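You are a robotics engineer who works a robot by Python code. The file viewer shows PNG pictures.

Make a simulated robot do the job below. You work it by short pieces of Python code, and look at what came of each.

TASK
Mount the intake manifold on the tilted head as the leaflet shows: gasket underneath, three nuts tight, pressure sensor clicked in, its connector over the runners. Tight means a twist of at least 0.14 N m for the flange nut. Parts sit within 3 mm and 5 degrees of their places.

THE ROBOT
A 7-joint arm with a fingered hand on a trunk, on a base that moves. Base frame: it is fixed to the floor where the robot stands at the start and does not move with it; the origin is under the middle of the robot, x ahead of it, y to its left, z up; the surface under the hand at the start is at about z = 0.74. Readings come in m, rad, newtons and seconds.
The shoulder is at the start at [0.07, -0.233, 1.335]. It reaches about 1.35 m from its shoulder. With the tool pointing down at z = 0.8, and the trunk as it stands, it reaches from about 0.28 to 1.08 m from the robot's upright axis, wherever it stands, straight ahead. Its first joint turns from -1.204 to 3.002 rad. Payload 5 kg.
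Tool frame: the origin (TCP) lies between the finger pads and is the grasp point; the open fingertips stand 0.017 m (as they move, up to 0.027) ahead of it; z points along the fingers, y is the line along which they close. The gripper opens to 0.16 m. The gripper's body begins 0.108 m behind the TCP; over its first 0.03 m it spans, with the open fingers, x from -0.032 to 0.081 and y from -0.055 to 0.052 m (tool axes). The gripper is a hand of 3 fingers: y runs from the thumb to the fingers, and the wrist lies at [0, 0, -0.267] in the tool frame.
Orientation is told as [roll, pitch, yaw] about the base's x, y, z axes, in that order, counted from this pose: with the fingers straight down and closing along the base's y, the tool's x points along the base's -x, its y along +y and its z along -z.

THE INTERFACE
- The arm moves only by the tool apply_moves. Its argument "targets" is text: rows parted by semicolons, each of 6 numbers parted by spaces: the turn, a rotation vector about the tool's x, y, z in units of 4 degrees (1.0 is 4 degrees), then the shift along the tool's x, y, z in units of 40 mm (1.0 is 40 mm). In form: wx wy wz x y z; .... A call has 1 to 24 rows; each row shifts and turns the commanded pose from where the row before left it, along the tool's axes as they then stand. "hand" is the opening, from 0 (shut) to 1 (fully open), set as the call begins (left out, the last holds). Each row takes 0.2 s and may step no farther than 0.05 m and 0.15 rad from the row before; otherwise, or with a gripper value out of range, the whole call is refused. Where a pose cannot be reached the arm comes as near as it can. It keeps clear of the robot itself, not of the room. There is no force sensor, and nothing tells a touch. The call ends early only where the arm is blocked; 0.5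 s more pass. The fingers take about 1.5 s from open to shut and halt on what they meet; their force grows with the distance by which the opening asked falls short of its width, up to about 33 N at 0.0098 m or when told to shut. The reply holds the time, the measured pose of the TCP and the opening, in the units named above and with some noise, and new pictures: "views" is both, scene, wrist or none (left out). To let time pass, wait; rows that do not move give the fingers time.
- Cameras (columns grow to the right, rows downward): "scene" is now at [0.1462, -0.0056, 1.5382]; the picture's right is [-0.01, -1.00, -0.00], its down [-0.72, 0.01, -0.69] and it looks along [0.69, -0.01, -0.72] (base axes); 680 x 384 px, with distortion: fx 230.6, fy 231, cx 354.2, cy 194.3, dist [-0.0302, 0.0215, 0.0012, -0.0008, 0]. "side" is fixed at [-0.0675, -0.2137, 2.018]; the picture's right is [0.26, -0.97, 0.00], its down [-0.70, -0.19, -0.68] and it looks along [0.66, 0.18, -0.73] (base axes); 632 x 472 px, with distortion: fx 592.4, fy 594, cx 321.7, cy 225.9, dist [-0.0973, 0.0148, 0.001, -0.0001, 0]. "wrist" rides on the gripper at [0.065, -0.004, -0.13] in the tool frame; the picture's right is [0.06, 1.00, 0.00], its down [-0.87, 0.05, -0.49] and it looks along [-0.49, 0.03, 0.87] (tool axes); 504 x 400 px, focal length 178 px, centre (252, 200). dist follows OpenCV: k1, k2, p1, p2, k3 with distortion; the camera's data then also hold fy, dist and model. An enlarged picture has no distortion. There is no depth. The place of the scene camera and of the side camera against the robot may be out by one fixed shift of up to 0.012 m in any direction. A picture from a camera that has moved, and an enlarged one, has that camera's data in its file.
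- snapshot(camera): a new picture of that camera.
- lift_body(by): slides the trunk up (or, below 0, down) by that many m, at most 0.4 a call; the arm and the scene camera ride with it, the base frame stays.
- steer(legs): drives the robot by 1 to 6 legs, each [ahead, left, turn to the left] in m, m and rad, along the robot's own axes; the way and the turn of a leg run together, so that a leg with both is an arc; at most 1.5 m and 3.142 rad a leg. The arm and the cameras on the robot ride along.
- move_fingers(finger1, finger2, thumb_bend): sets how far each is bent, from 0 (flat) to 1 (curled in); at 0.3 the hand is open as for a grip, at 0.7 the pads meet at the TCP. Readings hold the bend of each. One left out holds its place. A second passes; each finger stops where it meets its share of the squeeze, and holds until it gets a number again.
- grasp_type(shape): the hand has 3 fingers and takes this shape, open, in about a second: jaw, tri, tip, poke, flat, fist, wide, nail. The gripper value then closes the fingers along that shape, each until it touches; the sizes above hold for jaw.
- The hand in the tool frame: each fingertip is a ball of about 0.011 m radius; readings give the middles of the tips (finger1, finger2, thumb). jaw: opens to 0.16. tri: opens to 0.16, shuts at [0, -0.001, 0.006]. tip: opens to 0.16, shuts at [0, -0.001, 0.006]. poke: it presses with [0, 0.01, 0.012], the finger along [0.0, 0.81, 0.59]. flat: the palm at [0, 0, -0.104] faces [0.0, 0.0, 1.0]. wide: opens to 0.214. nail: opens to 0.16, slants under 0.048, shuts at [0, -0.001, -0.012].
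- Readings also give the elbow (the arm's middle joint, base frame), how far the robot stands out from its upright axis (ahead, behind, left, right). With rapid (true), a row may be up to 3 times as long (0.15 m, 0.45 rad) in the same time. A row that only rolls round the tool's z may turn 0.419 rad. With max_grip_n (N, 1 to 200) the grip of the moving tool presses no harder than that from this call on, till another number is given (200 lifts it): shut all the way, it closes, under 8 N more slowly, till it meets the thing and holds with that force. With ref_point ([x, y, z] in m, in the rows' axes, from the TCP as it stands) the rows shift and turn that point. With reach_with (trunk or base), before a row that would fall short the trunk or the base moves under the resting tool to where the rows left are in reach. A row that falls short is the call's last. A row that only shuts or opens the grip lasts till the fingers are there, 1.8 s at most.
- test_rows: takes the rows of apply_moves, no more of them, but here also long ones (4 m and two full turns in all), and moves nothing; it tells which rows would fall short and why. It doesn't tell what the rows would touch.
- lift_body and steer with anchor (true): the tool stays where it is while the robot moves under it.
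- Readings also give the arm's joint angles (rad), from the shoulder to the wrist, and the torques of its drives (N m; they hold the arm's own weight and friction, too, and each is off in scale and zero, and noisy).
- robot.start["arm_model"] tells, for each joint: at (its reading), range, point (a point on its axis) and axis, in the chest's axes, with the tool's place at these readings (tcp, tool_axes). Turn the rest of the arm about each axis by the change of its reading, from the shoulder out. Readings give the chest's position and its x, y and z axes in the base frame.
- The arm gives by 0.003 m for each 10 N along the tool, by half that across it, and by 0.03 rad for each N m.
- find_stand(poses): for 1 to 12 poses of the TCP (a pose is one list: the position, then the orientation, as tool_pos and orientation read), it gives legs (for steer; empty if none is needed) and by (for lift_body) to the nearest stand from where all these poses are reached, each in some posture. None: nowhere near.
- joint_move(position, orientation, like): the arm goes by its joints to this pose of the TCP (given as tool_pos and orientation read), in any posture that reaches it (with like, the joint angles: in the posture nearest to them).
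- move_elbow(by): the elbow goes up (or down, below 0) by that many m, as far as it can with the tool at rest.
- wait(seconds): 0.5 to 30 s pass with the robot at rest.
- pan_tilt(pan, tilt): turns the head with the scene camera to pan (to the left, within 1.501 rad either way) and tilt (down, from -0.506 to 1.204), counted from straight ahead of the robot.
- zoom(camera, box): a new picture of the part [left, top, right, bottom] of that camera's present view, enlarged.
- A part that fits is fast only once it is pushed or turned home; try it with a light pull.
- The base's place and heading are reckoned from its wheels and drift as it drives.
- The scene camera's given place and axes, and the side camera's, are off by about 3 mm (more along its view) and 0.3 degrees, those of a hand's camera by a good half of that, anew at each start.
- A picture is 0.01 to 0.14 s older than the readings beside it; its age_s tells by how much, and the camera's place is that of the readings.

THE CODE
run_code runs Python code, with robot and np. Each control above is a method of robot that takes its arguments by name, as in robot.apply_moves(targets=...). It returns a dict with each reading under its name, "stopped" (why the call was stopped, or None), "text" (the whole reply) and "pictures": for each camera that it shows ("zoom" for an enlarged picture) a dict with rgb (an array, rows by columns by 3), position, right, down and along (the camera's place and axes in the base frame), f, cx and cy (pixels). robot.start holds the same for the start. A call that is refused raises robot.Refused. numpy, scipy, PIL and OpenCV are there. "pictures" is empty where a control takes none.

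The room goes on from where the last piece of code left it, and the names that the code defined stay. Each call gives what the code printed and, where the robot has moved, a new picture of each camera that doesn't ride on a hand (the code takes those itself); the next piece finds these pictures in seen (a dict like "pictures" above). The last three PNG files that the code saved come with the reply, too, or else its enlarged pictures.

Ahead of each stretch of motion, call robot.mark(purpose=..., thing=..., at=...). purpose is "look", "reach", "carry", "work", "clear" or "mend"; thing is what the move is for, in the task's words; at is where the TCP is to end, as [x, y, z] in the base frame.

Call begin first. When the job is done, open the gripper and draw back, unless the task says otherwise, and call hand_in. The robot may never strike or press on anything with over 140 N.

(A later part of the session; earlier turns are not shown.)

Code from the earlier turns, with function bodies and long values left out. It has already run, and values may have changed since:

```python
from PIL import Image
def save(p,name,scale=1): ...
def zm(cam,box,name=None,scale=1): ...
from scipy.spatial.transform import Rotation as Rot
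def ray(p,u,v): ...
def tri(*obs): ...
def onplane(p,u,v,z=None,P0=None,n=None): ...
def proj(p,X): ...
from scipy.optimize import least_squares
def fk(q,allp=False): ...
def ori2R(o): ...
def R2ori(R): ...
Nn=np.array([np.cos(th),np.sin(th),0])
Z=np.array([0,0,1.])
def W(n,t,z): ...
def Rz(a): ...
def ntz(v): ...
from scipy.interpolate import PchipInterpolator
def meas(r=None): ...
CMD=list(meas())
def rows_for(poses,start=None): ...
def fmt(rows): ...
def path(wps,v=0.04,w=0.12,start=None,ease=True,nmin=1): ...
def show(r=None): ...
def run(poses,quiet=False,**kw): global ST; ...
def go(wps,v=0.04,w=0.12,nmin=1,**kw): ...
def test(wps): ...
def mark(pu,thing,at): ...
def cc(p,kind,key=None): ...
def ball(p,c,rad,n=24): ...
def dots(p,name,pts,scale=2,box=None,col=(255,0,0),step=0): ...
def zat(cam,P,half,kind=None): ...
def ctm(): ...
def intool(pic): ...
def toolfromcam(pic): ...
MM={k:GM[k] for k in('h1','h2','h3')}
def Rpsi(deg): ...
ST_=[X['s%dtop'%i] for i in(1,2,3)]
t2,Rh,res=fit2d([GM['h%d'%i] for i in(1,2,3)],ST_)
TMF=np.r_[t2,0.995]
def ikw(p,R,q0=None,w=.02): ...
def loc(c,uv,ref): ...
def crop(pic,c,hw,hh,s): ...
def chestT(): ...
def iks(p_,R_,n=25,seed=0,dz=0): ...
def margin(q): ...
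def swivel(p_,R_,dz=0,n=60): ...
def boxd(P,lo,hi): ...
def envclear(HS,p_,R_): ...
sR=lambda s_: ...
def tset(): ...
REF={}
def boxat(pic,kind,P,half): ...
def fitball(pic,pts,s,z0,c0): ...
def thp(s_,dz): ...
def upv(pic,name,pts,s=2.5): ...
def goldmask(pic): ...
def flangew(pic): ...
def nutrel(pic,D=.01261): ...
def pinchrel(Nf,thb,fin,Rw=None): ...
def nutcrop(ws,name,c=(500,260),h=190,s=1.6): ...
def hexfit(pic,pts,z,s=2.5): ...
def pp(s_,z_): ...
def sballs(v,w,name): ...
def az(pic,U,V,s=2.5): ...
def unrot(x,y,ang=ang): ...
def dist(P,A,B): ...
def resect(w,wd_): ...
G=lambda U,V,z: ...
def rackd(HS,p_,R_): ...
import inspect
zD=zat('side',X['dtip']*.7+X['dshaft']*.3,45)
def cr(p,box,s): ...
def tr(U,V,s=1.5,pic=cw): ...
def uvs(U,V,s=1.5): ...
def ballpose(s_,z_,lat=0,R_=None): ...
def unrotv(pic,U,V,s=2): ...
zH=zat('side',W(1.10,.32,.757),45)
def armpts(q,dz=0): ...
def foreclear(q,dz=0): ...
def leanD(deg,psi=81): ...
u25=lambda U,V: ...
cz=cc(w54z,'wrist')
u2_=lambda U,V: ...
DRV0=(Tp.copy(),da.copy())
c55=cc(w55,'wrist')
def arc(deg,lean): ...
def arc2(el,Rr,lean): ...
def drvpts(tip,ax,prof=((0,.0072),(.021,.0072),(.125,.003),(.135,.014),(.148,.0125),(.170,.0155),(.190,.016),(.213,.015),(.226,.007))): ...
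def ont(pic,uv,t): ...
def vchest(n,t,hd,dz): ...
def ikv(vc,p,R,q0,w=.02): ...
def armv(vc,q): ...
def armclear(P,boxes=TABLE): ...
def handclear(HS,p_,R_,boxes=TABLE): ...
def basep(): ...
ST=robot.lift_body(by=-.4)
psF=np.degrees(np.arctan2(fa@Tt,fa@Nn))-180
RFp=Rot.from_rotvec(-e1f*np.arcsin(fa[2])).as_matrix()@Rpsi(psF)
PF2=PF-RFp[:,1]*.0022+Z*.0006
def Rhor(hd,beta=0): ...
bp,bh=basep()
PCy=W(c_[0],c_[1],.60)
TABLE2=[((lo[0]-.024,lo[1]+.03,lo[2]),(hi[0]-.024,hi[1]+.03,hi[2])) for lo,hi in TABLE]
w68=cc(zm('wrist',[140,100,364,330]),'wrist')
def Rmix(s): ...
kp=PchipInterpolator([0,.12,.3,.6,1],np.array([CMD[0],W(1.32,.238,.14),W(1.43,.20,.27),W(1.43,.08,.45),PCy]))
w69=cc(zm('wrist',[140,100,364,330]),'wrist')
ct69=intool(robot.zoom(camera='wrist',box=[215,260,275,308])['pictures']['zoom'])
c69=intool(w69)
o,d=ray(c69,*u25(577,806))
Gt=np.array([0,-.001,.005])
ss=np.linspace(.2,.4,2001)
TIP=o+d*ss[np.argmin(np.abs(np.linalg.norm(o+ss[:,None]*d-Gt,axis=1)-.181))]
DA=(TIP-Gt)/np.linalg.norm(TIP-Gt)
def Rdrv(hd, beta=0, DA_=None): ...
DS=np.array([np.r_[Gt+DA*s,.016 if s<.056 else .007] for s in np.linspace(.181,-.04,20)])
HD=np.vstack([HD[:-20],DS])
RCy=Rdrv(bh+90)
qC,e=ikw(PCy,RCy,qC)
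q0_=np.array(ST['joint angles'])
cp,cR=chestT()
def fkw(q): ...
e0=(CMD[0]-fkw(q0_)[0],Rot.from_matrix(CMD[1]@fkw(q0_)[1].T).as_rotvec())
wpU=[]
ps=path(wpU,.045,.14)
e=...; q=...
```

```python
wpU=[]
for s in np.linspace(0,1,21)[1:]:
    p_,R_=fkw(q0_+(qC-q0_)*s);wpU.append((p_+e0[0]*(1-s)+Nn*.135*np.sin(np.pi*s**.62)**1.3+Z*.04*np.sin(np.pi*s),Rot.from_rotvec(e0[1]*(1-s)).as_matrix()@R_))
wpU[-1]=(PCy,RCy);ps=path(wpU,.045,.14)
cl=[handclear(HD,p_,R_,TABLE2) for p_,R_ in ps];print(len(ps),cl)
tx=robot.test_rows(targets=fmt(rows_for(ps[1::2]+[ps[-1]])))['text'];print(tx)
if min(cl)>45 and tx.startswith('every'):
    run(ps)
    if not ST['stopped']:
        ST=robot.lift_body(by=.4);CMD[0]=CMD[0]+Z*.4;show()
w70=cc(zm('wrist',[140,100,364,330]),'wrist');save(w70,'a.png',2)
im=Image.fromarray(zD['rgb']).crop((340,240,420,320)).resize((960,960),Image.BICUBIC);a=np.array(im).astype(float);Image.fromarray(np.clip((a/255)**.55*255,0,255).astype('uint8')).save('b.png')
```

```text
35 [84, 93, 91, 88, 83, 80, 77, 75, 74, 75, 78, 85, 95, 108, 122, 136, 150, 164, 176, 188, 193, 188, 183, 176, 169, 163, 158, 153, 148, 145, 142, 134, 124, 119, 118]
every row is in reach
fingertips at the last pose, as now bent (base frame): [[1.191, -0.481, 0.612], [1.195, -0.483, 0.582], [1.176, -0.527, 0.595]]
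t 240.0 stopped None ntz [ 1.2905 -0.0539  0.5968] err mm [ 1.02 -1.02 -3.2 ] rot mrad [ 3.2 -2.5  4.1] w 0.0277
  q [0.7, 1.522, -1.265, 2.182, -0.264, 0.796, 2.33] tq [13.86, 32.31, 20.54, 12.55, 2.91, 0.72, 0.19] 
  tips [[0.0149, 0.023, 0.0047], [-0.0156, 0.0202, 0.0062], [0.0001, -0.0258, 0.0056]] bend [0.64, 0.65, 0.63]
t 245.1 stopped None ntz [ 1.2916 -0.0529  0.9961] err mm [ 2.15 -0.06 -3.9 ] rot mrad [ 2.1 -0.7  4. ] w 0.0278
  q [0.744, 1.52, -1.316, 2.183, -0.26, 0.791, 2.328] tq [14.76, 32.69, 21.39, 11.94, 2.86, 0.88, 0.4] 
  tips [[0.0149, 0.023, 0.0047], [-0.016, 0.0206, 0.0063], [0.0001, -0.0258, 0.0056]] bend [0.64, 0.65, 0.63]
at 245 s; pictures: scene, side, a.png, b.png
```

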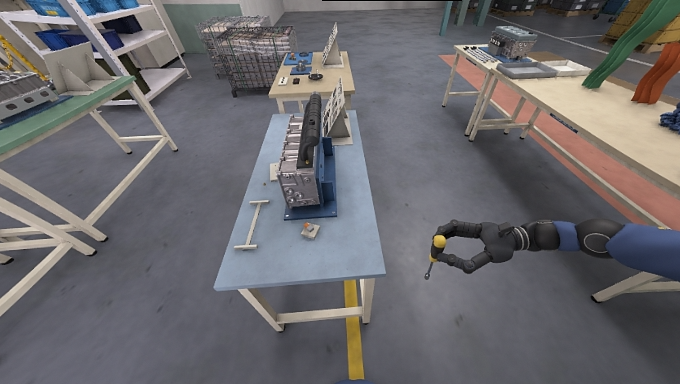

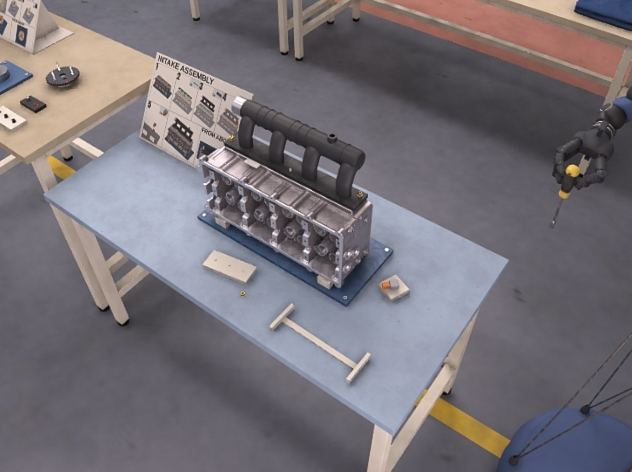

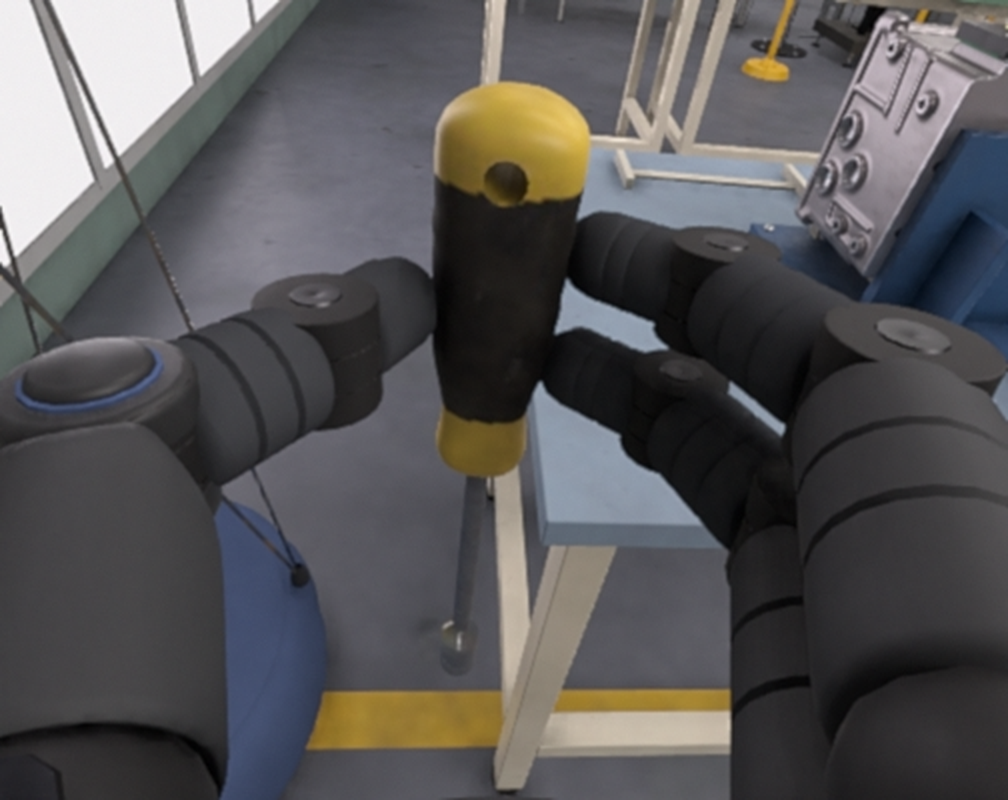

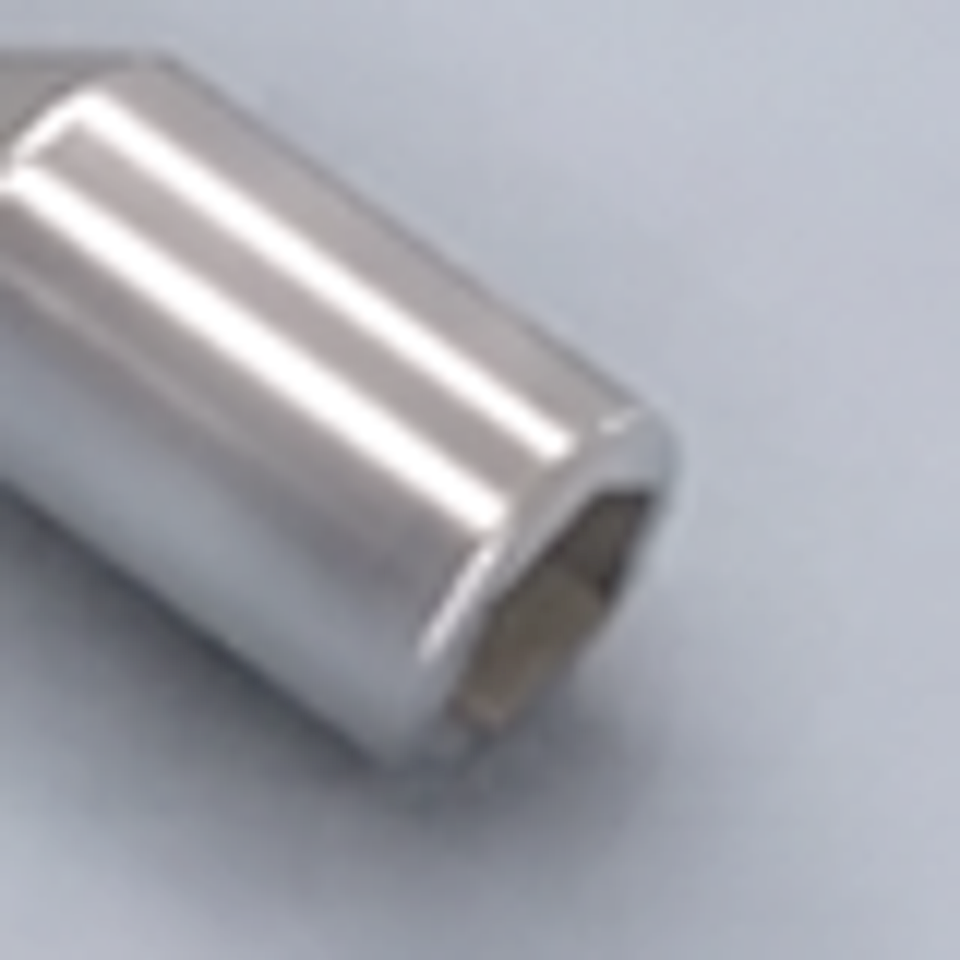

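```python
def afterdrive(old):
    x0,y0,h0=old;x1,y1,h1=ST['robot x, y, heading'];Rd=Rz(h1-h0);CMD[0]=np.array([x1,y1,0])+Rd@(CMD[0]-[x0,y0,0]);CMD[1]=Rd@CMD[1]
mark('carry','nut driver',W(.658,.498,.93))
old=list(ST['robot x, y, heading']);a_=np.radians(85.5)
ST=robot.steer(legs=[[0,.355,0],[0,.56*a_,-a_]]);afterdrive(old);show();print(basep())
s71=ST['pictures']['scene'];save(s71,'a.png',2)
w71=cc(zm('wrist',[140,100,364,330]),'wrist');save(w71,'b.png',2)
```

```text
t 251.5 stopped None ntz [ 0.6305 -0.1918  0.9964] err mm [ 1.04  0.37 -3.6 ] rot mrad [ 0.6 -2.2  8. ] w 0.0278
  q [0.744, 1.52, -1.316, 2.182, -0.258, 0.792, 2.33] tq [15.39, 32.04, 20.69, 12.62, 2.64, 0.84, 0.45] 
  tips [[0.0149, 0.023, 0.0047], [-0.015, 0.0214, 0.0053], [0.0001, -0.0258, 0.0056]] bend [0.64, 0.65, 0.63]
(array([0.153, 0.046]), np.float64(1.5))
at 252 s; pictures: scene, side, a.png, b.png
```

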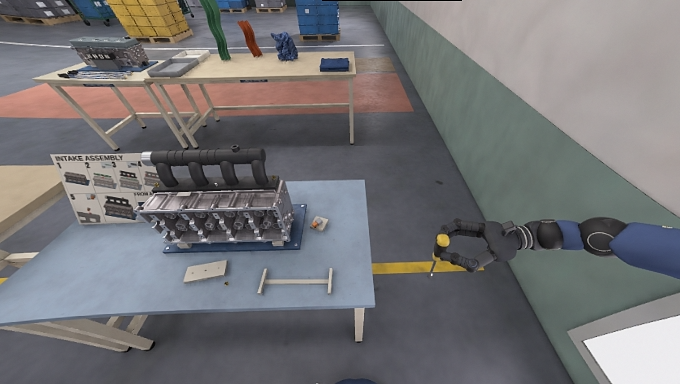

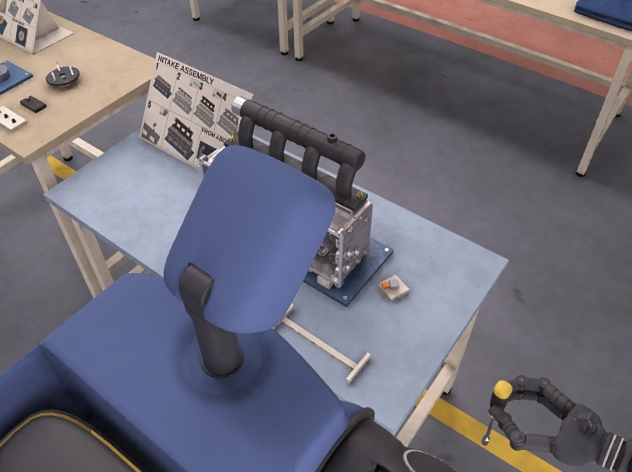

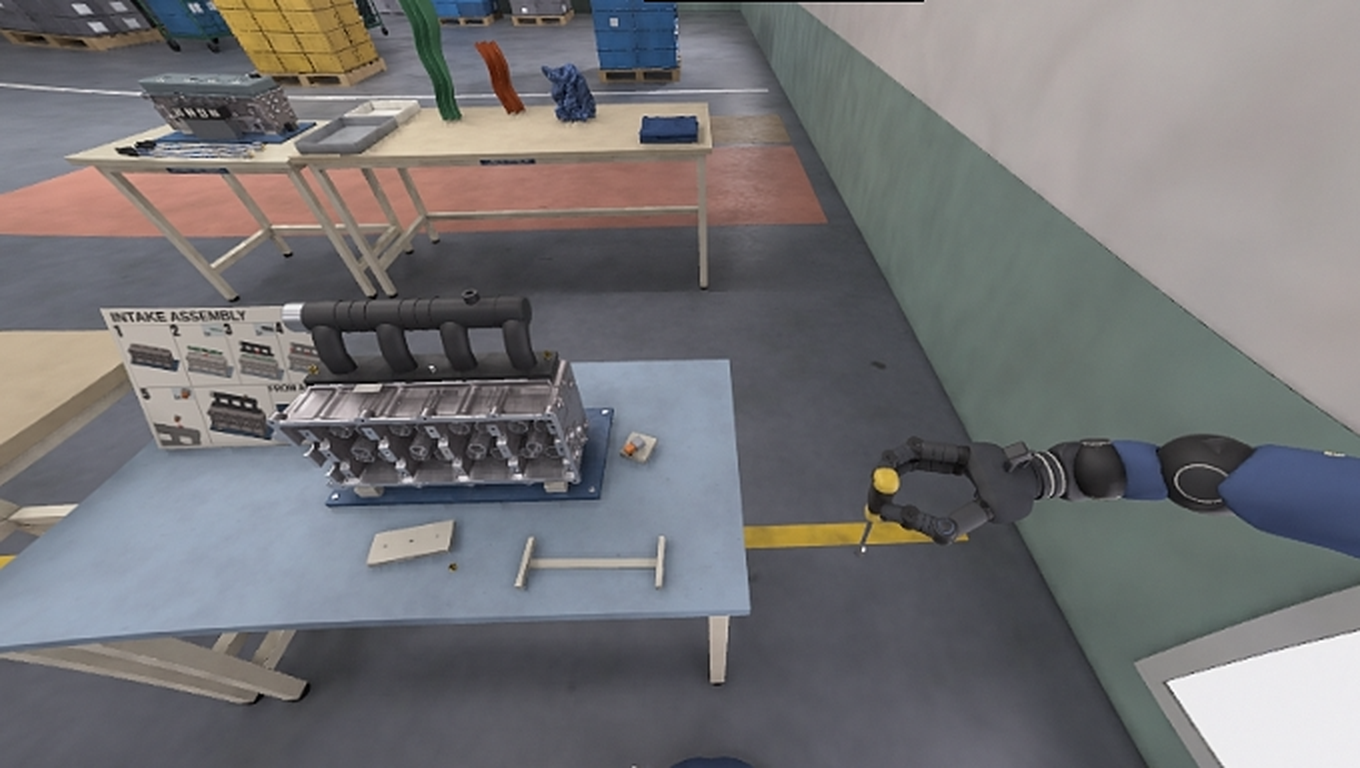

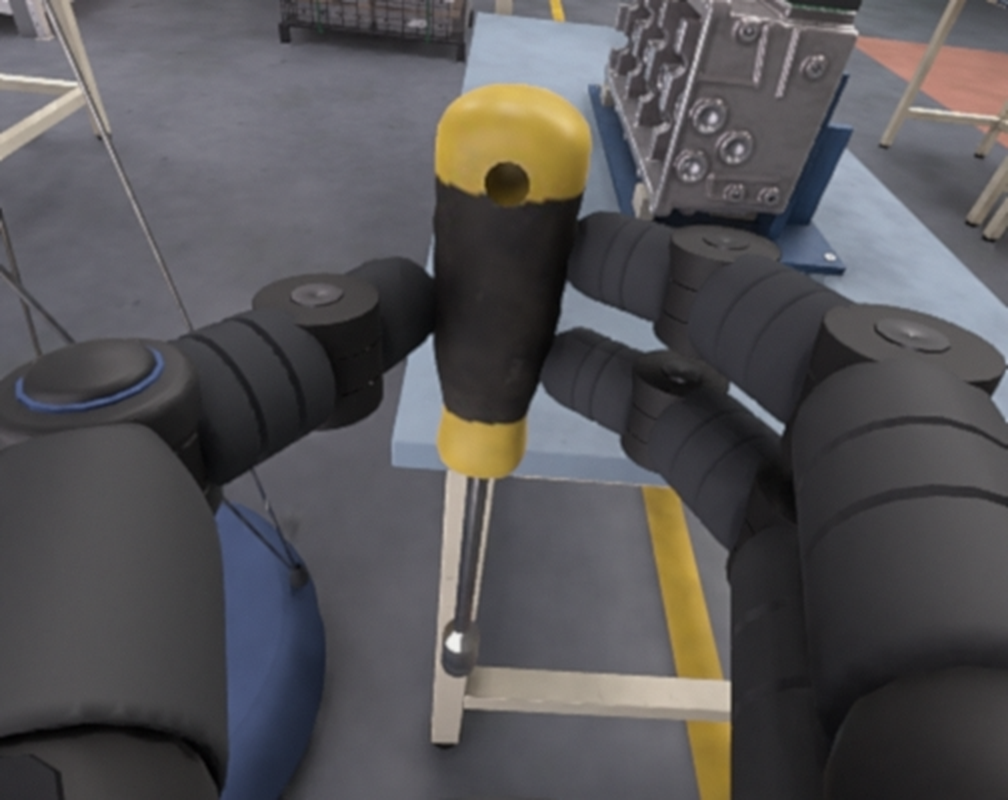

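```python
c71=cc(s71,'scene');m1,m2=[ntz(onplane(c71,u/2-.25,v/2-.25,z=.7395))[:2] for u,v in((750,610),(729,360))];print(m1,m2)
t1,t2=np.array([.5696,-.0265]),np.array([1.1872,-.0278]);dl=np.arctan2(*(t2-t1)[::-1])-np.arctan2(*(m2-m1)[::-1]);R2_=np.array([[np.cos(dl),-np.sin(dl)],[np.sin(dl),np.cos(dl)]])
bp,bh=basep();bt_=t1+R2_@(bp-m1);ht=np.radians(bh)+dl;print('true',bt_,np.degrees(ht))
dv=np.array([.155,.69])-bt_;hm=ht/2;leg=[float(dv@[np.cos(hm),np.sin(hm)]),float(dv@[-np.sin(hm),np.cos(hm)]),float(-ht)];print(leg)
if abs(leg[0])<.04:
    old=list(ST['robot x, y, heading']);ST=robot.steer(legs=[leg]);afterdrive(old);show();print(basep())
    s72=ST['pictures']['scene'];save(s72,'a.png',2)
```

```text
[ 0.5663 -0.0151] [1.1831 0.0095]
true [0.1592 0.0518] -0.895505086197162
[-0.009182933107546297, 0.6381721729501373, 0.015629512222496103]
t 255.0 stopped None ntz [0.6049 0.458  0.9965] err mm [-0.63  0.12 -3.5 ] rot mrad [-0.3 -2.7  7. ] w 0.0281
  q [0.744, 1.522, -1.316, 2.18, -0.258, 0.796, 2.328] tq [14.13, 31.66, 20.41, 11.13, 2.94, 0.97, 0.37] 
  tips [[0.0149, 0.023, 0.0047], [-0.015, 0.0209, 0.0058], [0.0001, -0.0258, 0.0056]] bend [0.64, 0.65, 0.63]
(array([0.125, 0.687]), np.float64(2.6))
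at 255 s; pictures: scene, side, a.png
```

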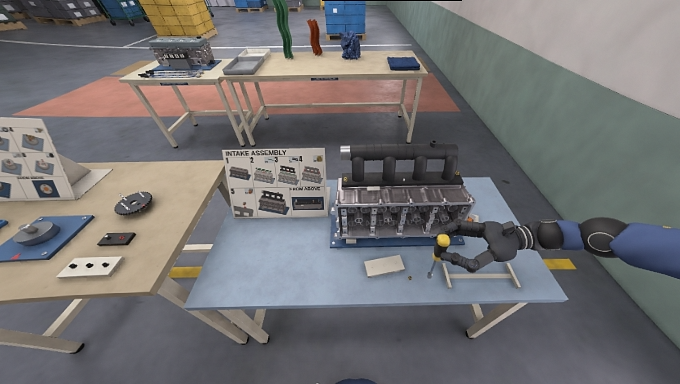

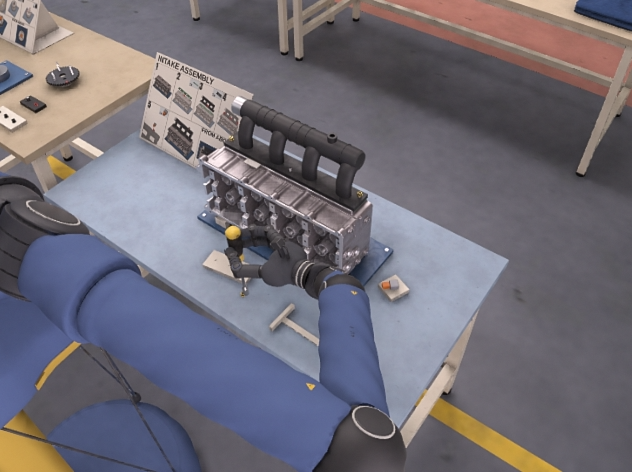

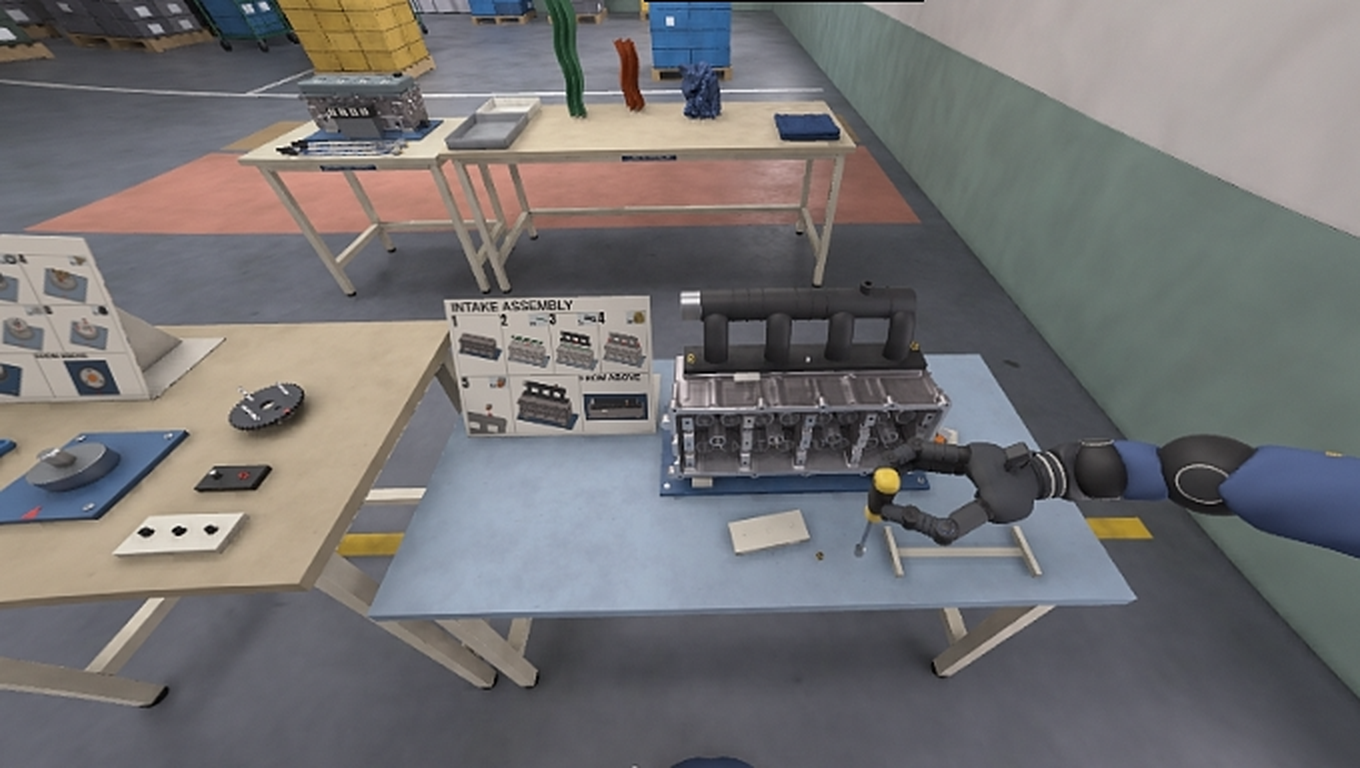

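```python
zs_={}
for k,(u,v) in dict(n1=(345,179),s2=(404,179),n3=(457,173),boss=(433,143),nut=(410,277)).items(): zs_[k]=zm('scene',[u-10,v-5.647,u+10,v+5.647])
o=Image.new('RGB',(2040,768))
for i,p in enumerate(zs_.values()): o.paste(Image.fromarray(p['rgb']),(680*(i%3),384*(i//3)))
o.save('reg.png');print(zs_['n1']['rgb'].shape)
```

```text
(385, 680, 3)
at 255 s; pictures: none, as the robot has not moved
```

```python
o=Image.new('RGB',(1360,1155))
for i,p in enumerate(zs_.values()): o.paste(Image.fromarray(p['rgb']),(680*(i%2),385*(i//2)))
o.save('reg.png')
```

```text
at 255 s; pictures: reg.png
```

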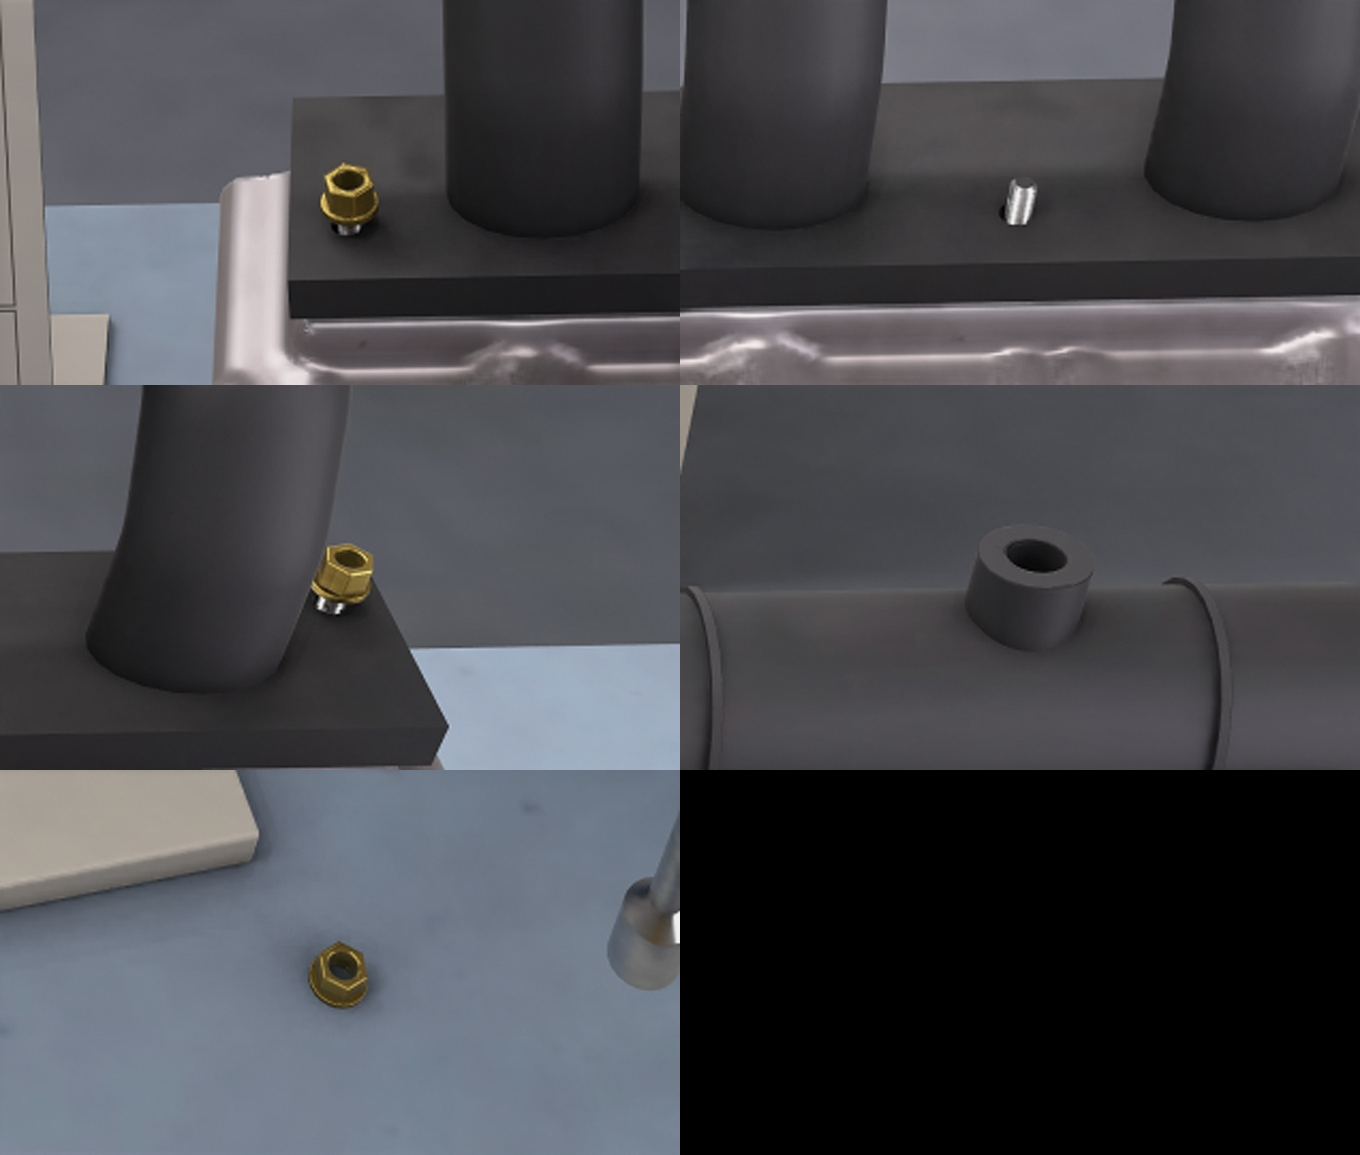

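```python
NUT2=onplane(REF['nut2s'],*uvs(618,297),z=.7476);print('nut2',ntz(NUT2))
BOSS=TMF+Rh@MM['boss']
KP=dict(n1=ST_[0]+Z*.0037,s2=ST_[1],n3=ST_[2]+Z*.0037,boss=BOSS,nut=NUT2);UV=dict(n1=(349,179),s2=(342,184),n3=(350,171),boss=(356,170),nut=(343,194))
def xf(p,Rd,td):
    q=dict(p);q.update(position=Rd@np.array(p['position'],float)+td,right=Rd@np.array(p['right']),down=Rd@np.array(p['down']),along=Rd@np.array(p['along']));return q
def f(x):
    return np.concatenate([(proj(cc(xf(zs_[k],Rz(x[2]),np.r_[x[:2],0]),'scene'),KP[k])-UV[k])/zs_[k]['f']*np.linalg.norm(KP[k]-W(.3,.69,1.547))*1e3 for k in KP])
r_=least_squares(f,[0,0,0],x_scale=[1e-3,1e-3,1e-3]);print(r_.x,np.round(r_.fun,2))
class Reg:
    """passes every call on to the robot; turns the readings from its drifted frame into my table-fixed one"""
    def __init__(s,rb): s.rb=rb;s.Rd=np.eye(3);s.td=np.zeros(3);s.Refused=rb.Refused;s.start=rb.start
    def conv(s,r):
        if not isinstance(r,dict): return r
        r=dict(r);P=lambda v:(s.Rd@np.array(v,float)+s.td).tolist()
        for k in('tool_pos','elbow','chest position'):
            if k in r: r[k]=P(r[k])
        if 'orientation' in r: r['orientation']=list(R2ori(s.Rd@ori2R(r['orientation'])))
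        if 'chest axes' in r: r['chest axes']=(np.array(r['chest axes'])@s.Rd.T).tolist()
        if 'robot x, y, heading' in r:
            x,y,h=r['robot x, y, heading'];r['robot x, y, heading']=P([x,y,0])[:2]+[h+np.arctan2(s.Rd[1,0],s.Rd[0,0])]
        if r.get('pictures'): r['pictures']={k:(p if (k=='side' or (k=='zoom' and np.array(p['position'])[2]>1.95)) else xf(p,s.Rd,s.td)) for k,p in r['pictures'].items()}
        return r
    def mark(s,purpose,thing,at): return s.rb.mark(purpose=purpose,thing=thing,at=[float(a) for a in s.Rd.T@(np.array(at)-s.td)])
    def __getattr__(s,n):
        fn=getattr(s.rb,n);return lambda **k:s.conv(fn(**k))
RB=Reg(robot);RB.Rd=Rz(r_.x[2]);RB.td=np.r_[r_.x[:2],0]
for fn in(run,zm,zat,mark,test):
    exec(inspect.getsource(fn).replace('robot.','RB.'),globals())
ST=RB.conv(ST);CMD[0]=RB.Rd@CMD[0]+RB.td;CMD[1]=RB.Rd@CMD[1];show();print(basep())
zs_={k:cc(xf(p,RB.Rd,RB.td),'scene') for k,p in zs_.items()}
for k in KP: print(k,np.round(ntz(onplane(zs_[k],*UV[k],z=KP[k][2])-KP[k])*1e3,1))
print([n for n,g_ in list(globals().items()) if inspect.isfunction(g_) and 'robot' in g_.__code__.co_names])
```

```text
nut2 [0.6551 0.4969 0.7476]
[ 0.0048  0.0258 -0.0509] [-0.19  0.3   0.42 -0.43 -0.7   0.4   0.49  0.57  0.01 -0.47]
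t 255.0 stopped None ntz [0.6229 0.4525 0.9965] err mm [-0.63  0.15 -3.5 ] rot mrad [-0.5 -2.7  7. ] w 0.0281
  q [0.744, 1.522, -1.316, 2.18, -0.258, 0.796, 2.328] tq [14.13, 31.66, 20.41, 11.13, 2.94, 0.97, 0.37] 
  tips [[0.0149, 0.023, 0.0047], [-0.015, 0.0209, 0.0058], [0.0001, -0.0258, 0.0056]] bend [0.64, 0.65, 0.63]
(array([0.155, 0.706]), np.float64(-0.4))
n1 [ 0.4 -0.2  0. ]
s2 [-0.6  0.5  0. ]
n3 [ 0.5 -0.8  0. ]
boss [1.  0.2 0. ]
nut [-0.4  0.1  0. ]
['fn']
at 255 s; pictures: none, as the robot has not moved
```

```python
T0,A0=DRV0;e1=np.cross(Z,A0);e1/=np.linalg.norm(e1);e2=np.cross(A0,e1)   # e2 = up, e1 = e2 x A0
uvh=[(340+(U+.5)/12-.5,240+(V+.5)/12-.5) for U,V in((655,490),(612,600),(495,735),(450,712),(495,600),(600,492))]
def hp(x,sg): return [T0+x[0]*e1+x[1]*e2+x[2]*(e2*np.cos(x[3]+sg*i*np.pi/3)+e1*np.sin(x[3]+sg*i*np.pi/3)) for i in range(6)]
for sg in(1,-1):
    r_=min((least_squares(lambda x:np.concatenate([proj(zD,p)-u for p,u in zip(hp(x,sg),uvh)]),[0,0,.006,a],x_scale=[1e-3]*3+[.1]) for a in range(6)),key=lambda r:r.cost);print(sg,r_.cost,r_.x[:3],np.degrees(r_.x[3])%60)
def holeang(pic,uv,T,A,ref,r=.0150):
    o,d=ray(pic,*uv);op=o-T-A*((o-T)@A);dp=d-A*(d@A);a,b,c=dp@dp,2*op@dp,op@op-r*r;s=(-b-np.sqrt(b*b-4*a*c))/(2*a);v=op+s*dp
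    r2=ref-A*(ref@A);r2/=np.linalg.norm(r2);return np.degrees(np.arctan2(v@np.cross(r2,A),v@r2)),(o+s*d-T)@A
print('hole lying',holeang(c55,u25(608,696),T0,A0,Z),holeang(cz,u25(593,920),T0,A0,Z),holeang(zH,u2_(481,294),T0,A0,Z))
pm,Rm_=meas();Tg=pm+Rm_@TIP
s73=zat('scene',Tg+Z*.01,12);d73=zat('side',Tg+Z*.01,25);w73=cc(zm('wrist',[215,262,275,310]),'wrist');w73h=cc(zm('wrist',[205,118,305,198]),'wrist');s73h=zat('scene',pm+Z*.02,24)
def sheet(ps,name,cols=2,cell=(680,480)):
    o=Image.new('RGB',(cell[0]*cols,cell[1]*((len(ps)+cols-1)//cols)))
    for i,p in enumerate(ps): o.paste(Image.fromarray(p['rgb']) if isinstance(p,dict) else p,(cell[0]*(i%cols),cell[1]*(i//cols)))
    o.save(name)
sheet([s73,d73,w73,s73h],'a.png');save(w73h,'b.png',2)
```

```text
1 89.77071325946224 [0.0002 0.0021 0.0046] 25.79030674708853
-1 1.5099477161157662 [0.0002 0.0021 0.0055] 47.94403508134633
hole lying (np.float64(-6.102459184863619), np.float64(0.2156662091818131)) (np.float64(-12.991851477031739), np.float64(0.21439529903590404)) (np.float64(-2.7847677594079525), np.float64(0.2155207531567486))
at 255 s; pictures: a.png, b.png
```

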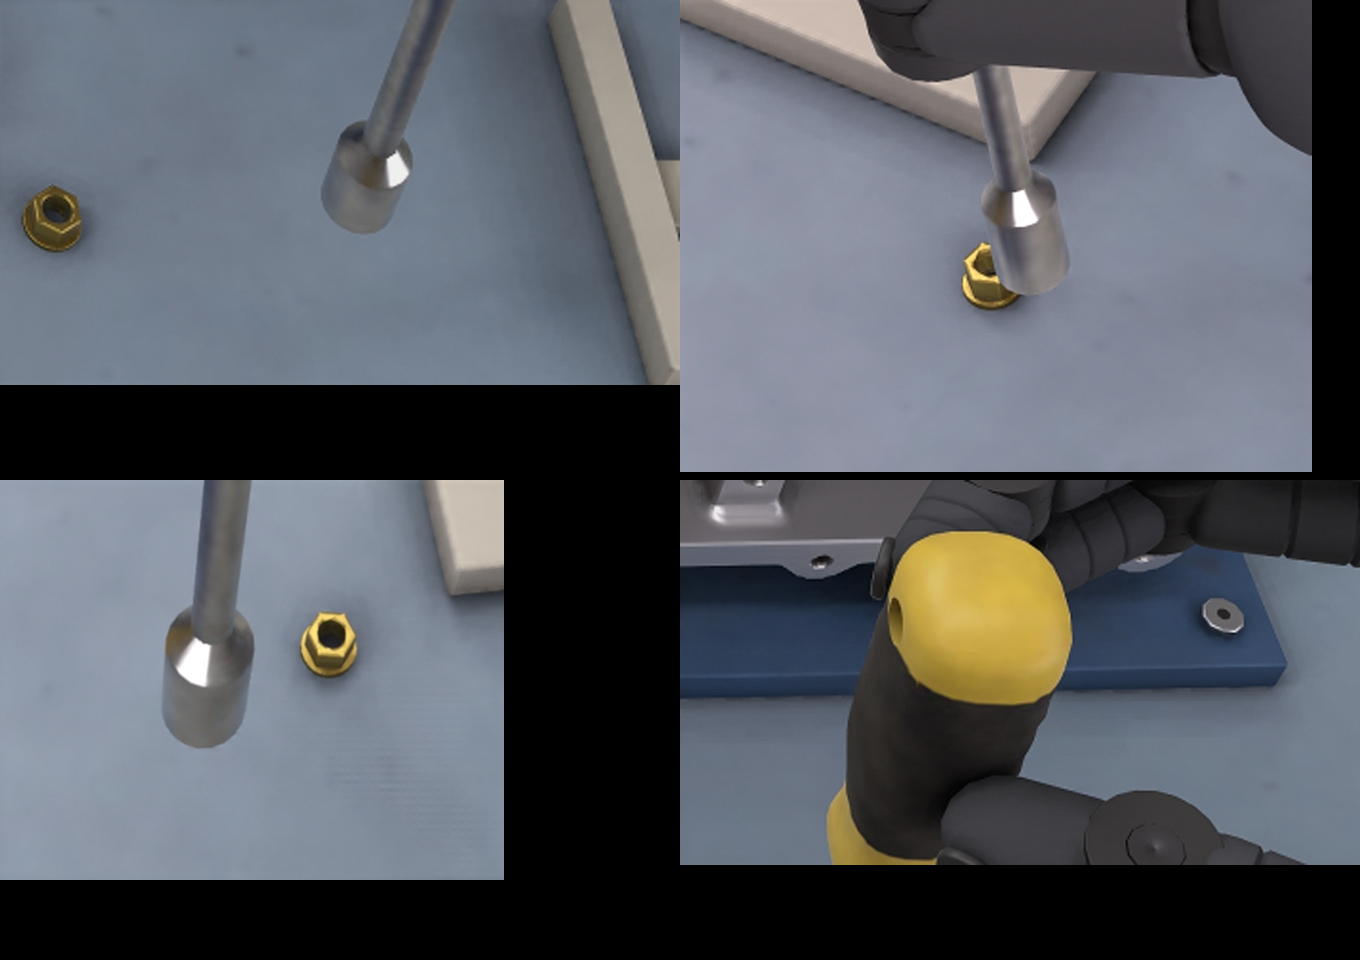

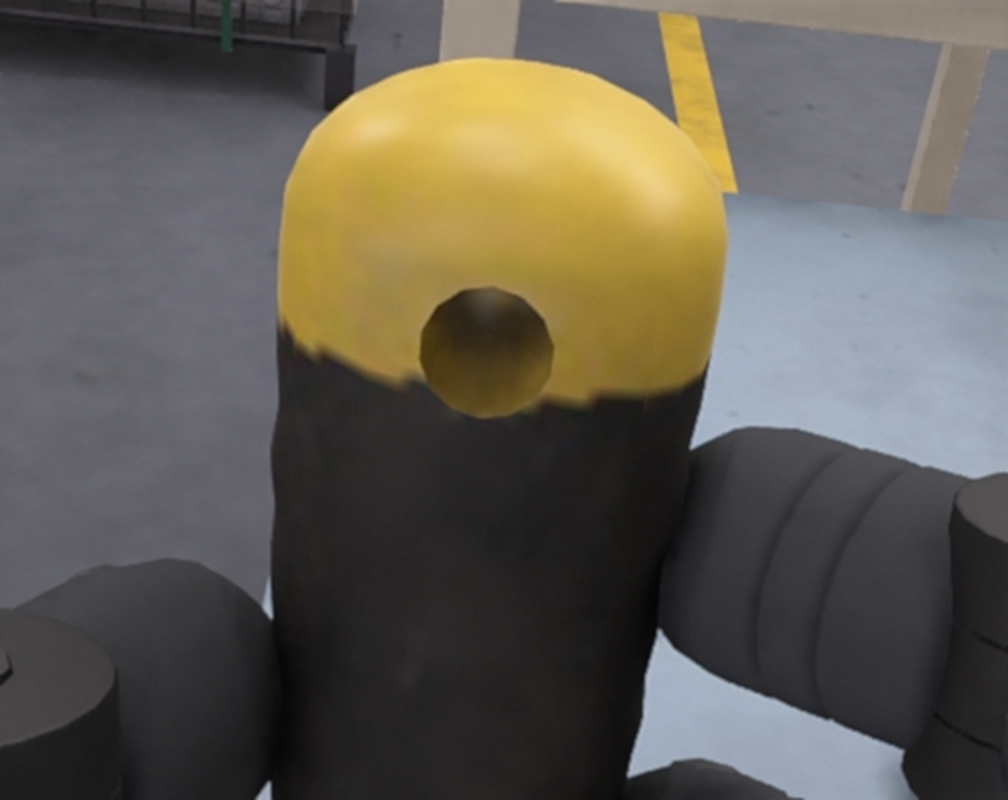

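```python
A_,eA=tri((s73,374,155),(d73,339,197),(w73,210,165));B_,eB=tri((s73,358,197),(d73,352,264),(w73,203,231))
print(ntz(A_),eA,ntz(B_),eB,np.linalg.norm(A_-B_))
A2,_=tri((s73,374,155),(w73,210,165));B2,e_=tri((s73,358,197),(w73,203,231));print(ntz(A2),ntz(B2),e_)
N2,e_=tri((s73,58,208),(w73,332,154));print('nut',ntz(N2),e_,ntz(NUT2))
pc,Rc=toolfromcam(w73);print(np.round(ntz(pc-pm)*1e3,1));TIPn=Rc.T@(B_-pc);print(TIPn,TIP)
wh=intool(w73h);o,d=ray(wh,*u2_(499,300));HE=o+d*((.005-.0062-o[2])/d[2]);print('handle pt',HE)
DAn=(TIPn-HE)/np.linalg.norm(TIPn-HE);print(DAn,DA,ntz(Rc@DAn))
dots(wh,'a.png',drvpts(TIPn,-DAn),2)
dots(s73h,'b.png',drvpts(B_,-Rc@DAn),1.5)
print(hexfit(REF['nut2s'],[(617,260),(652,279),(652,314),(619,334),(585,314),(586,279)],.7476,1.5))
```

```text
[0.6243 0.452  0.8373] [0.0007 0.0012 0.0016] [0.6243 0.4504 0.8166] [0.0009 0.0012 0.002 ] 0.02071151765351477
[0.6241 0.4519 0.8358] [0.6244 0.4501 0.8148] [0.0013 0.0013]
nut [0.6536 0.4965 0.7476] [0.0008 0.0008] [0.6551 0.4969 0.7476]
[ 1.9 -0.7 -0.5]
[-0.1762 -0.007   0.0334] [-0.1776 -0.0078  0.039 ]
handle pt [ 0.0348  0.0002 -0.0012]
[-0.9863 -0.0337  0.1617] [-0.9815 -0.0377  0.1879] [ 0.0028 -0.0327 -0.9995]
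(array([0.788 , 0.2345, 0.7476]), np.float64(29.77225563992586), np.float64(0.005636598214078134))
at 255 s; pictures: a.png, b.png
```

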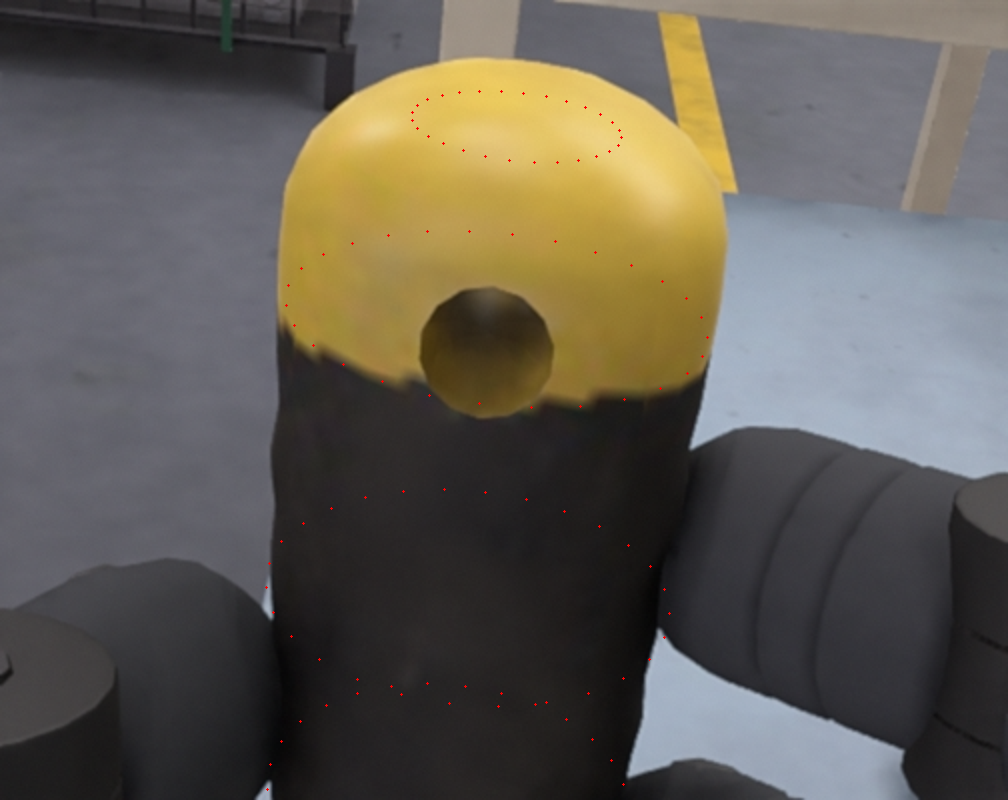

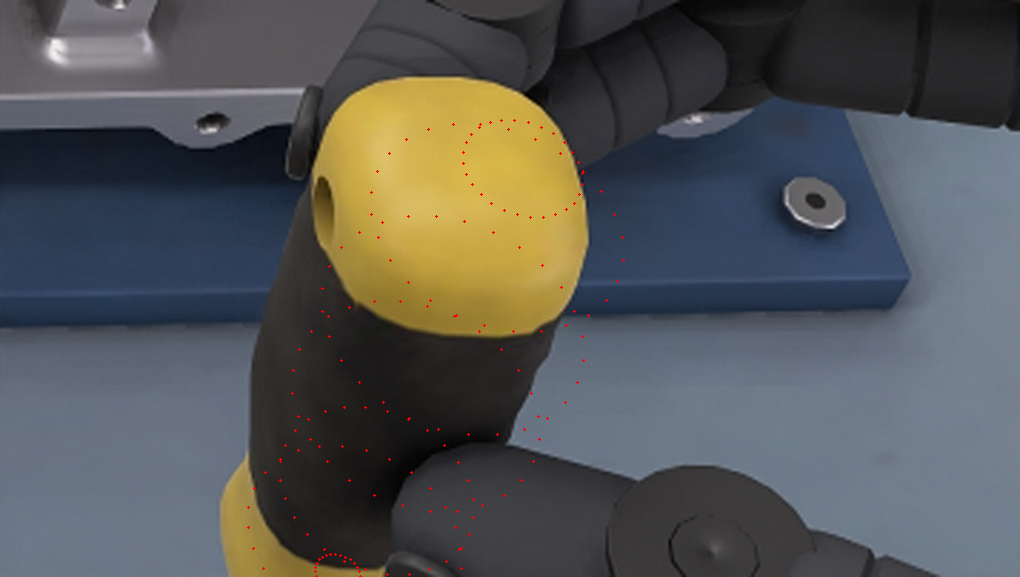

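```python
d73h=zat('side',pm+Z*.005,45);s73h=zat('scene',pm+Z*.0,32)
TW=[pm+Rm_@t for t in np.array(ST['fingertips'])]
for pic,nm_ in((s73h,'a.png'),(d73h,'b.png')):
    dots(pic,nm_,sum([ball(pic,c,rr,32) for c,rr in zip(TW,(.0104,.0104,.0116))],[])+drvpts(B_,-Rc@DAn,((.125,.003),(.213,.015),(.226,.007))),1.8)
```

```text
at 255 s; pictures: a.png, b.png
```

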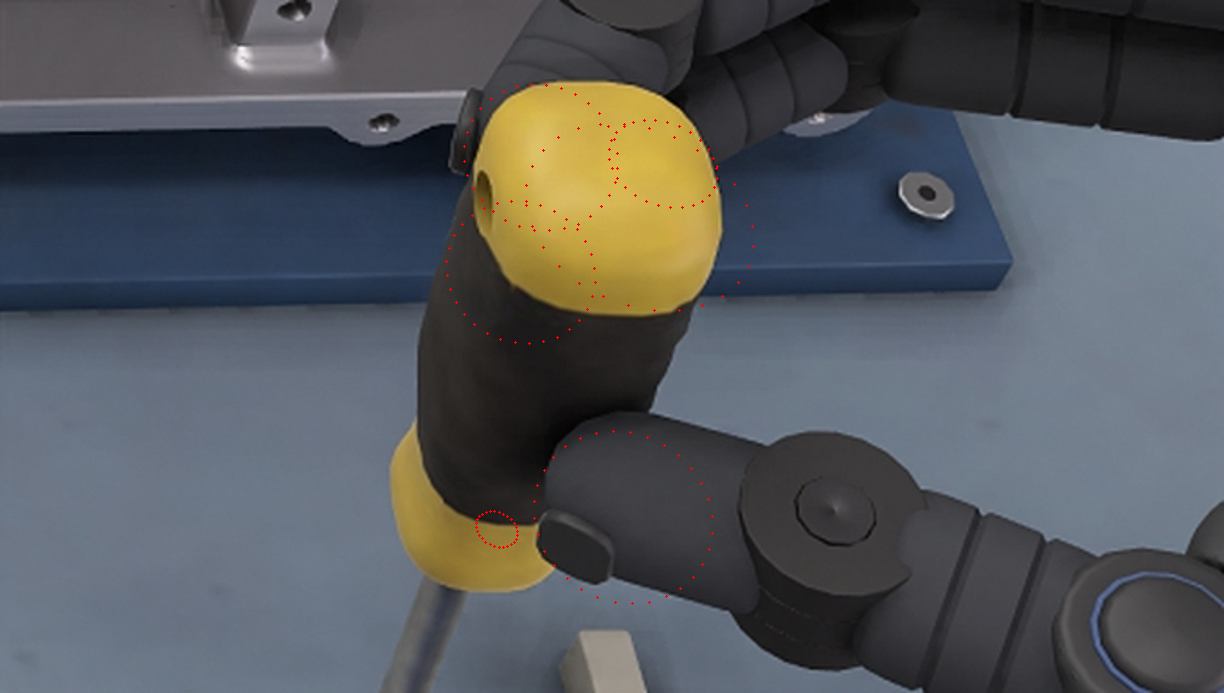

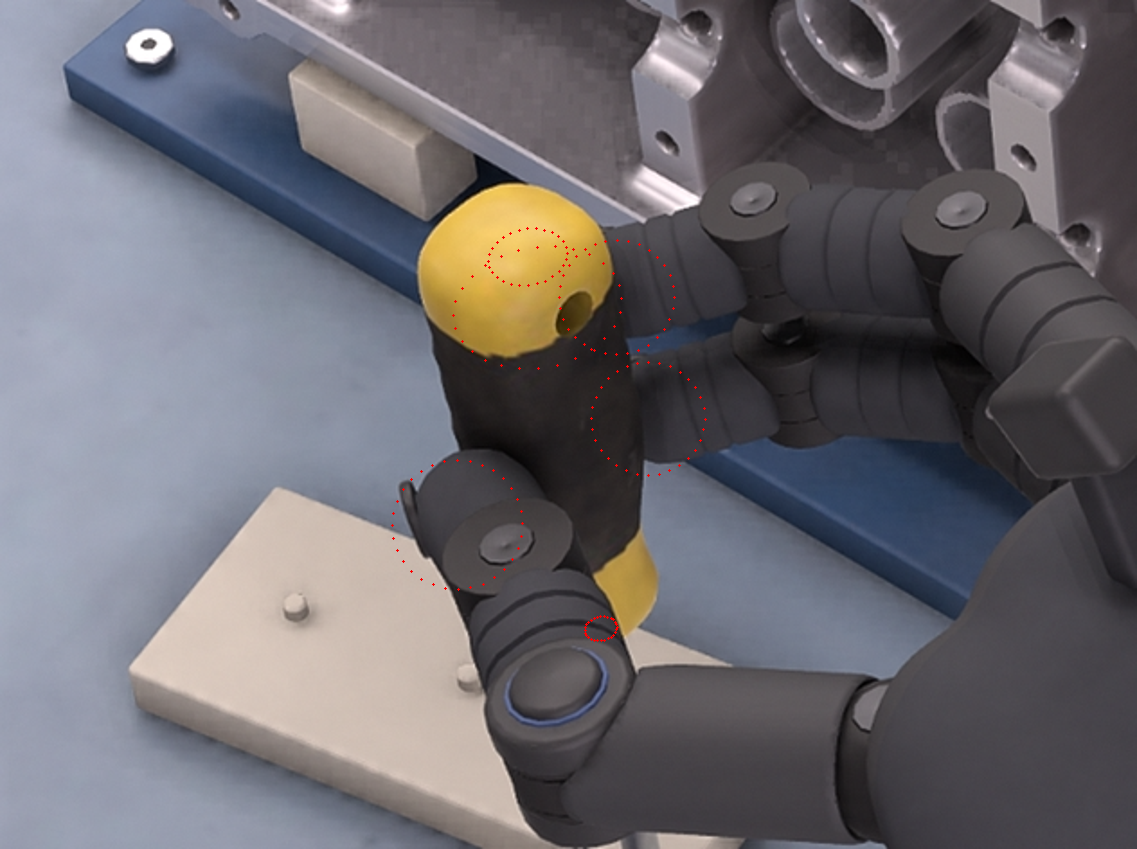

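```python
w74=cc(zm('wrist',[140,100,364,330]),'wrist')
def yel(p):
    a=p['rgb'].astype(float);m=(a[...,0]>1.9*a[...,2])&(a[...,0]>60);m[:, :200]=0;m[:,310:]=0
    out=[]
    for r0,r1 in((30,115),(195,260)):
        mm=m.copy();mm[:r0]=0;mm[r1:]=0;v,u=np.nonzero(mm);out+=[u.mean(),v.mean(),len(u)]
    return np.round(out,1)
for nm_,p in(('68',w68),('69',w69),('70',w70),('71',w71),('74',w74)): print(nm_,yel(p))
sheet([Image.fromarray(p['rgb']).crop((170,20,340,360)).resize((340,680),Image.LANCZOS) for p in(w69,w70,w71,w74)],'a.png',4,(340,680))
```

```text
68 [ 258.1   73.6 3849.   241.6  220.8 1017. ]
69 [ 258.1   73.3 3831.   241.6  220.6 1010. ]
70 [ 258.    71.9 3315.   239.6  222.1 1007. ]
71 [ 256.3   72.4 3301.   240.2  222.4 1045. ]
74 [ 258.5   70.7 3664.   240.5  222.  1036. ]
at 255 s; pictures: a.png
```

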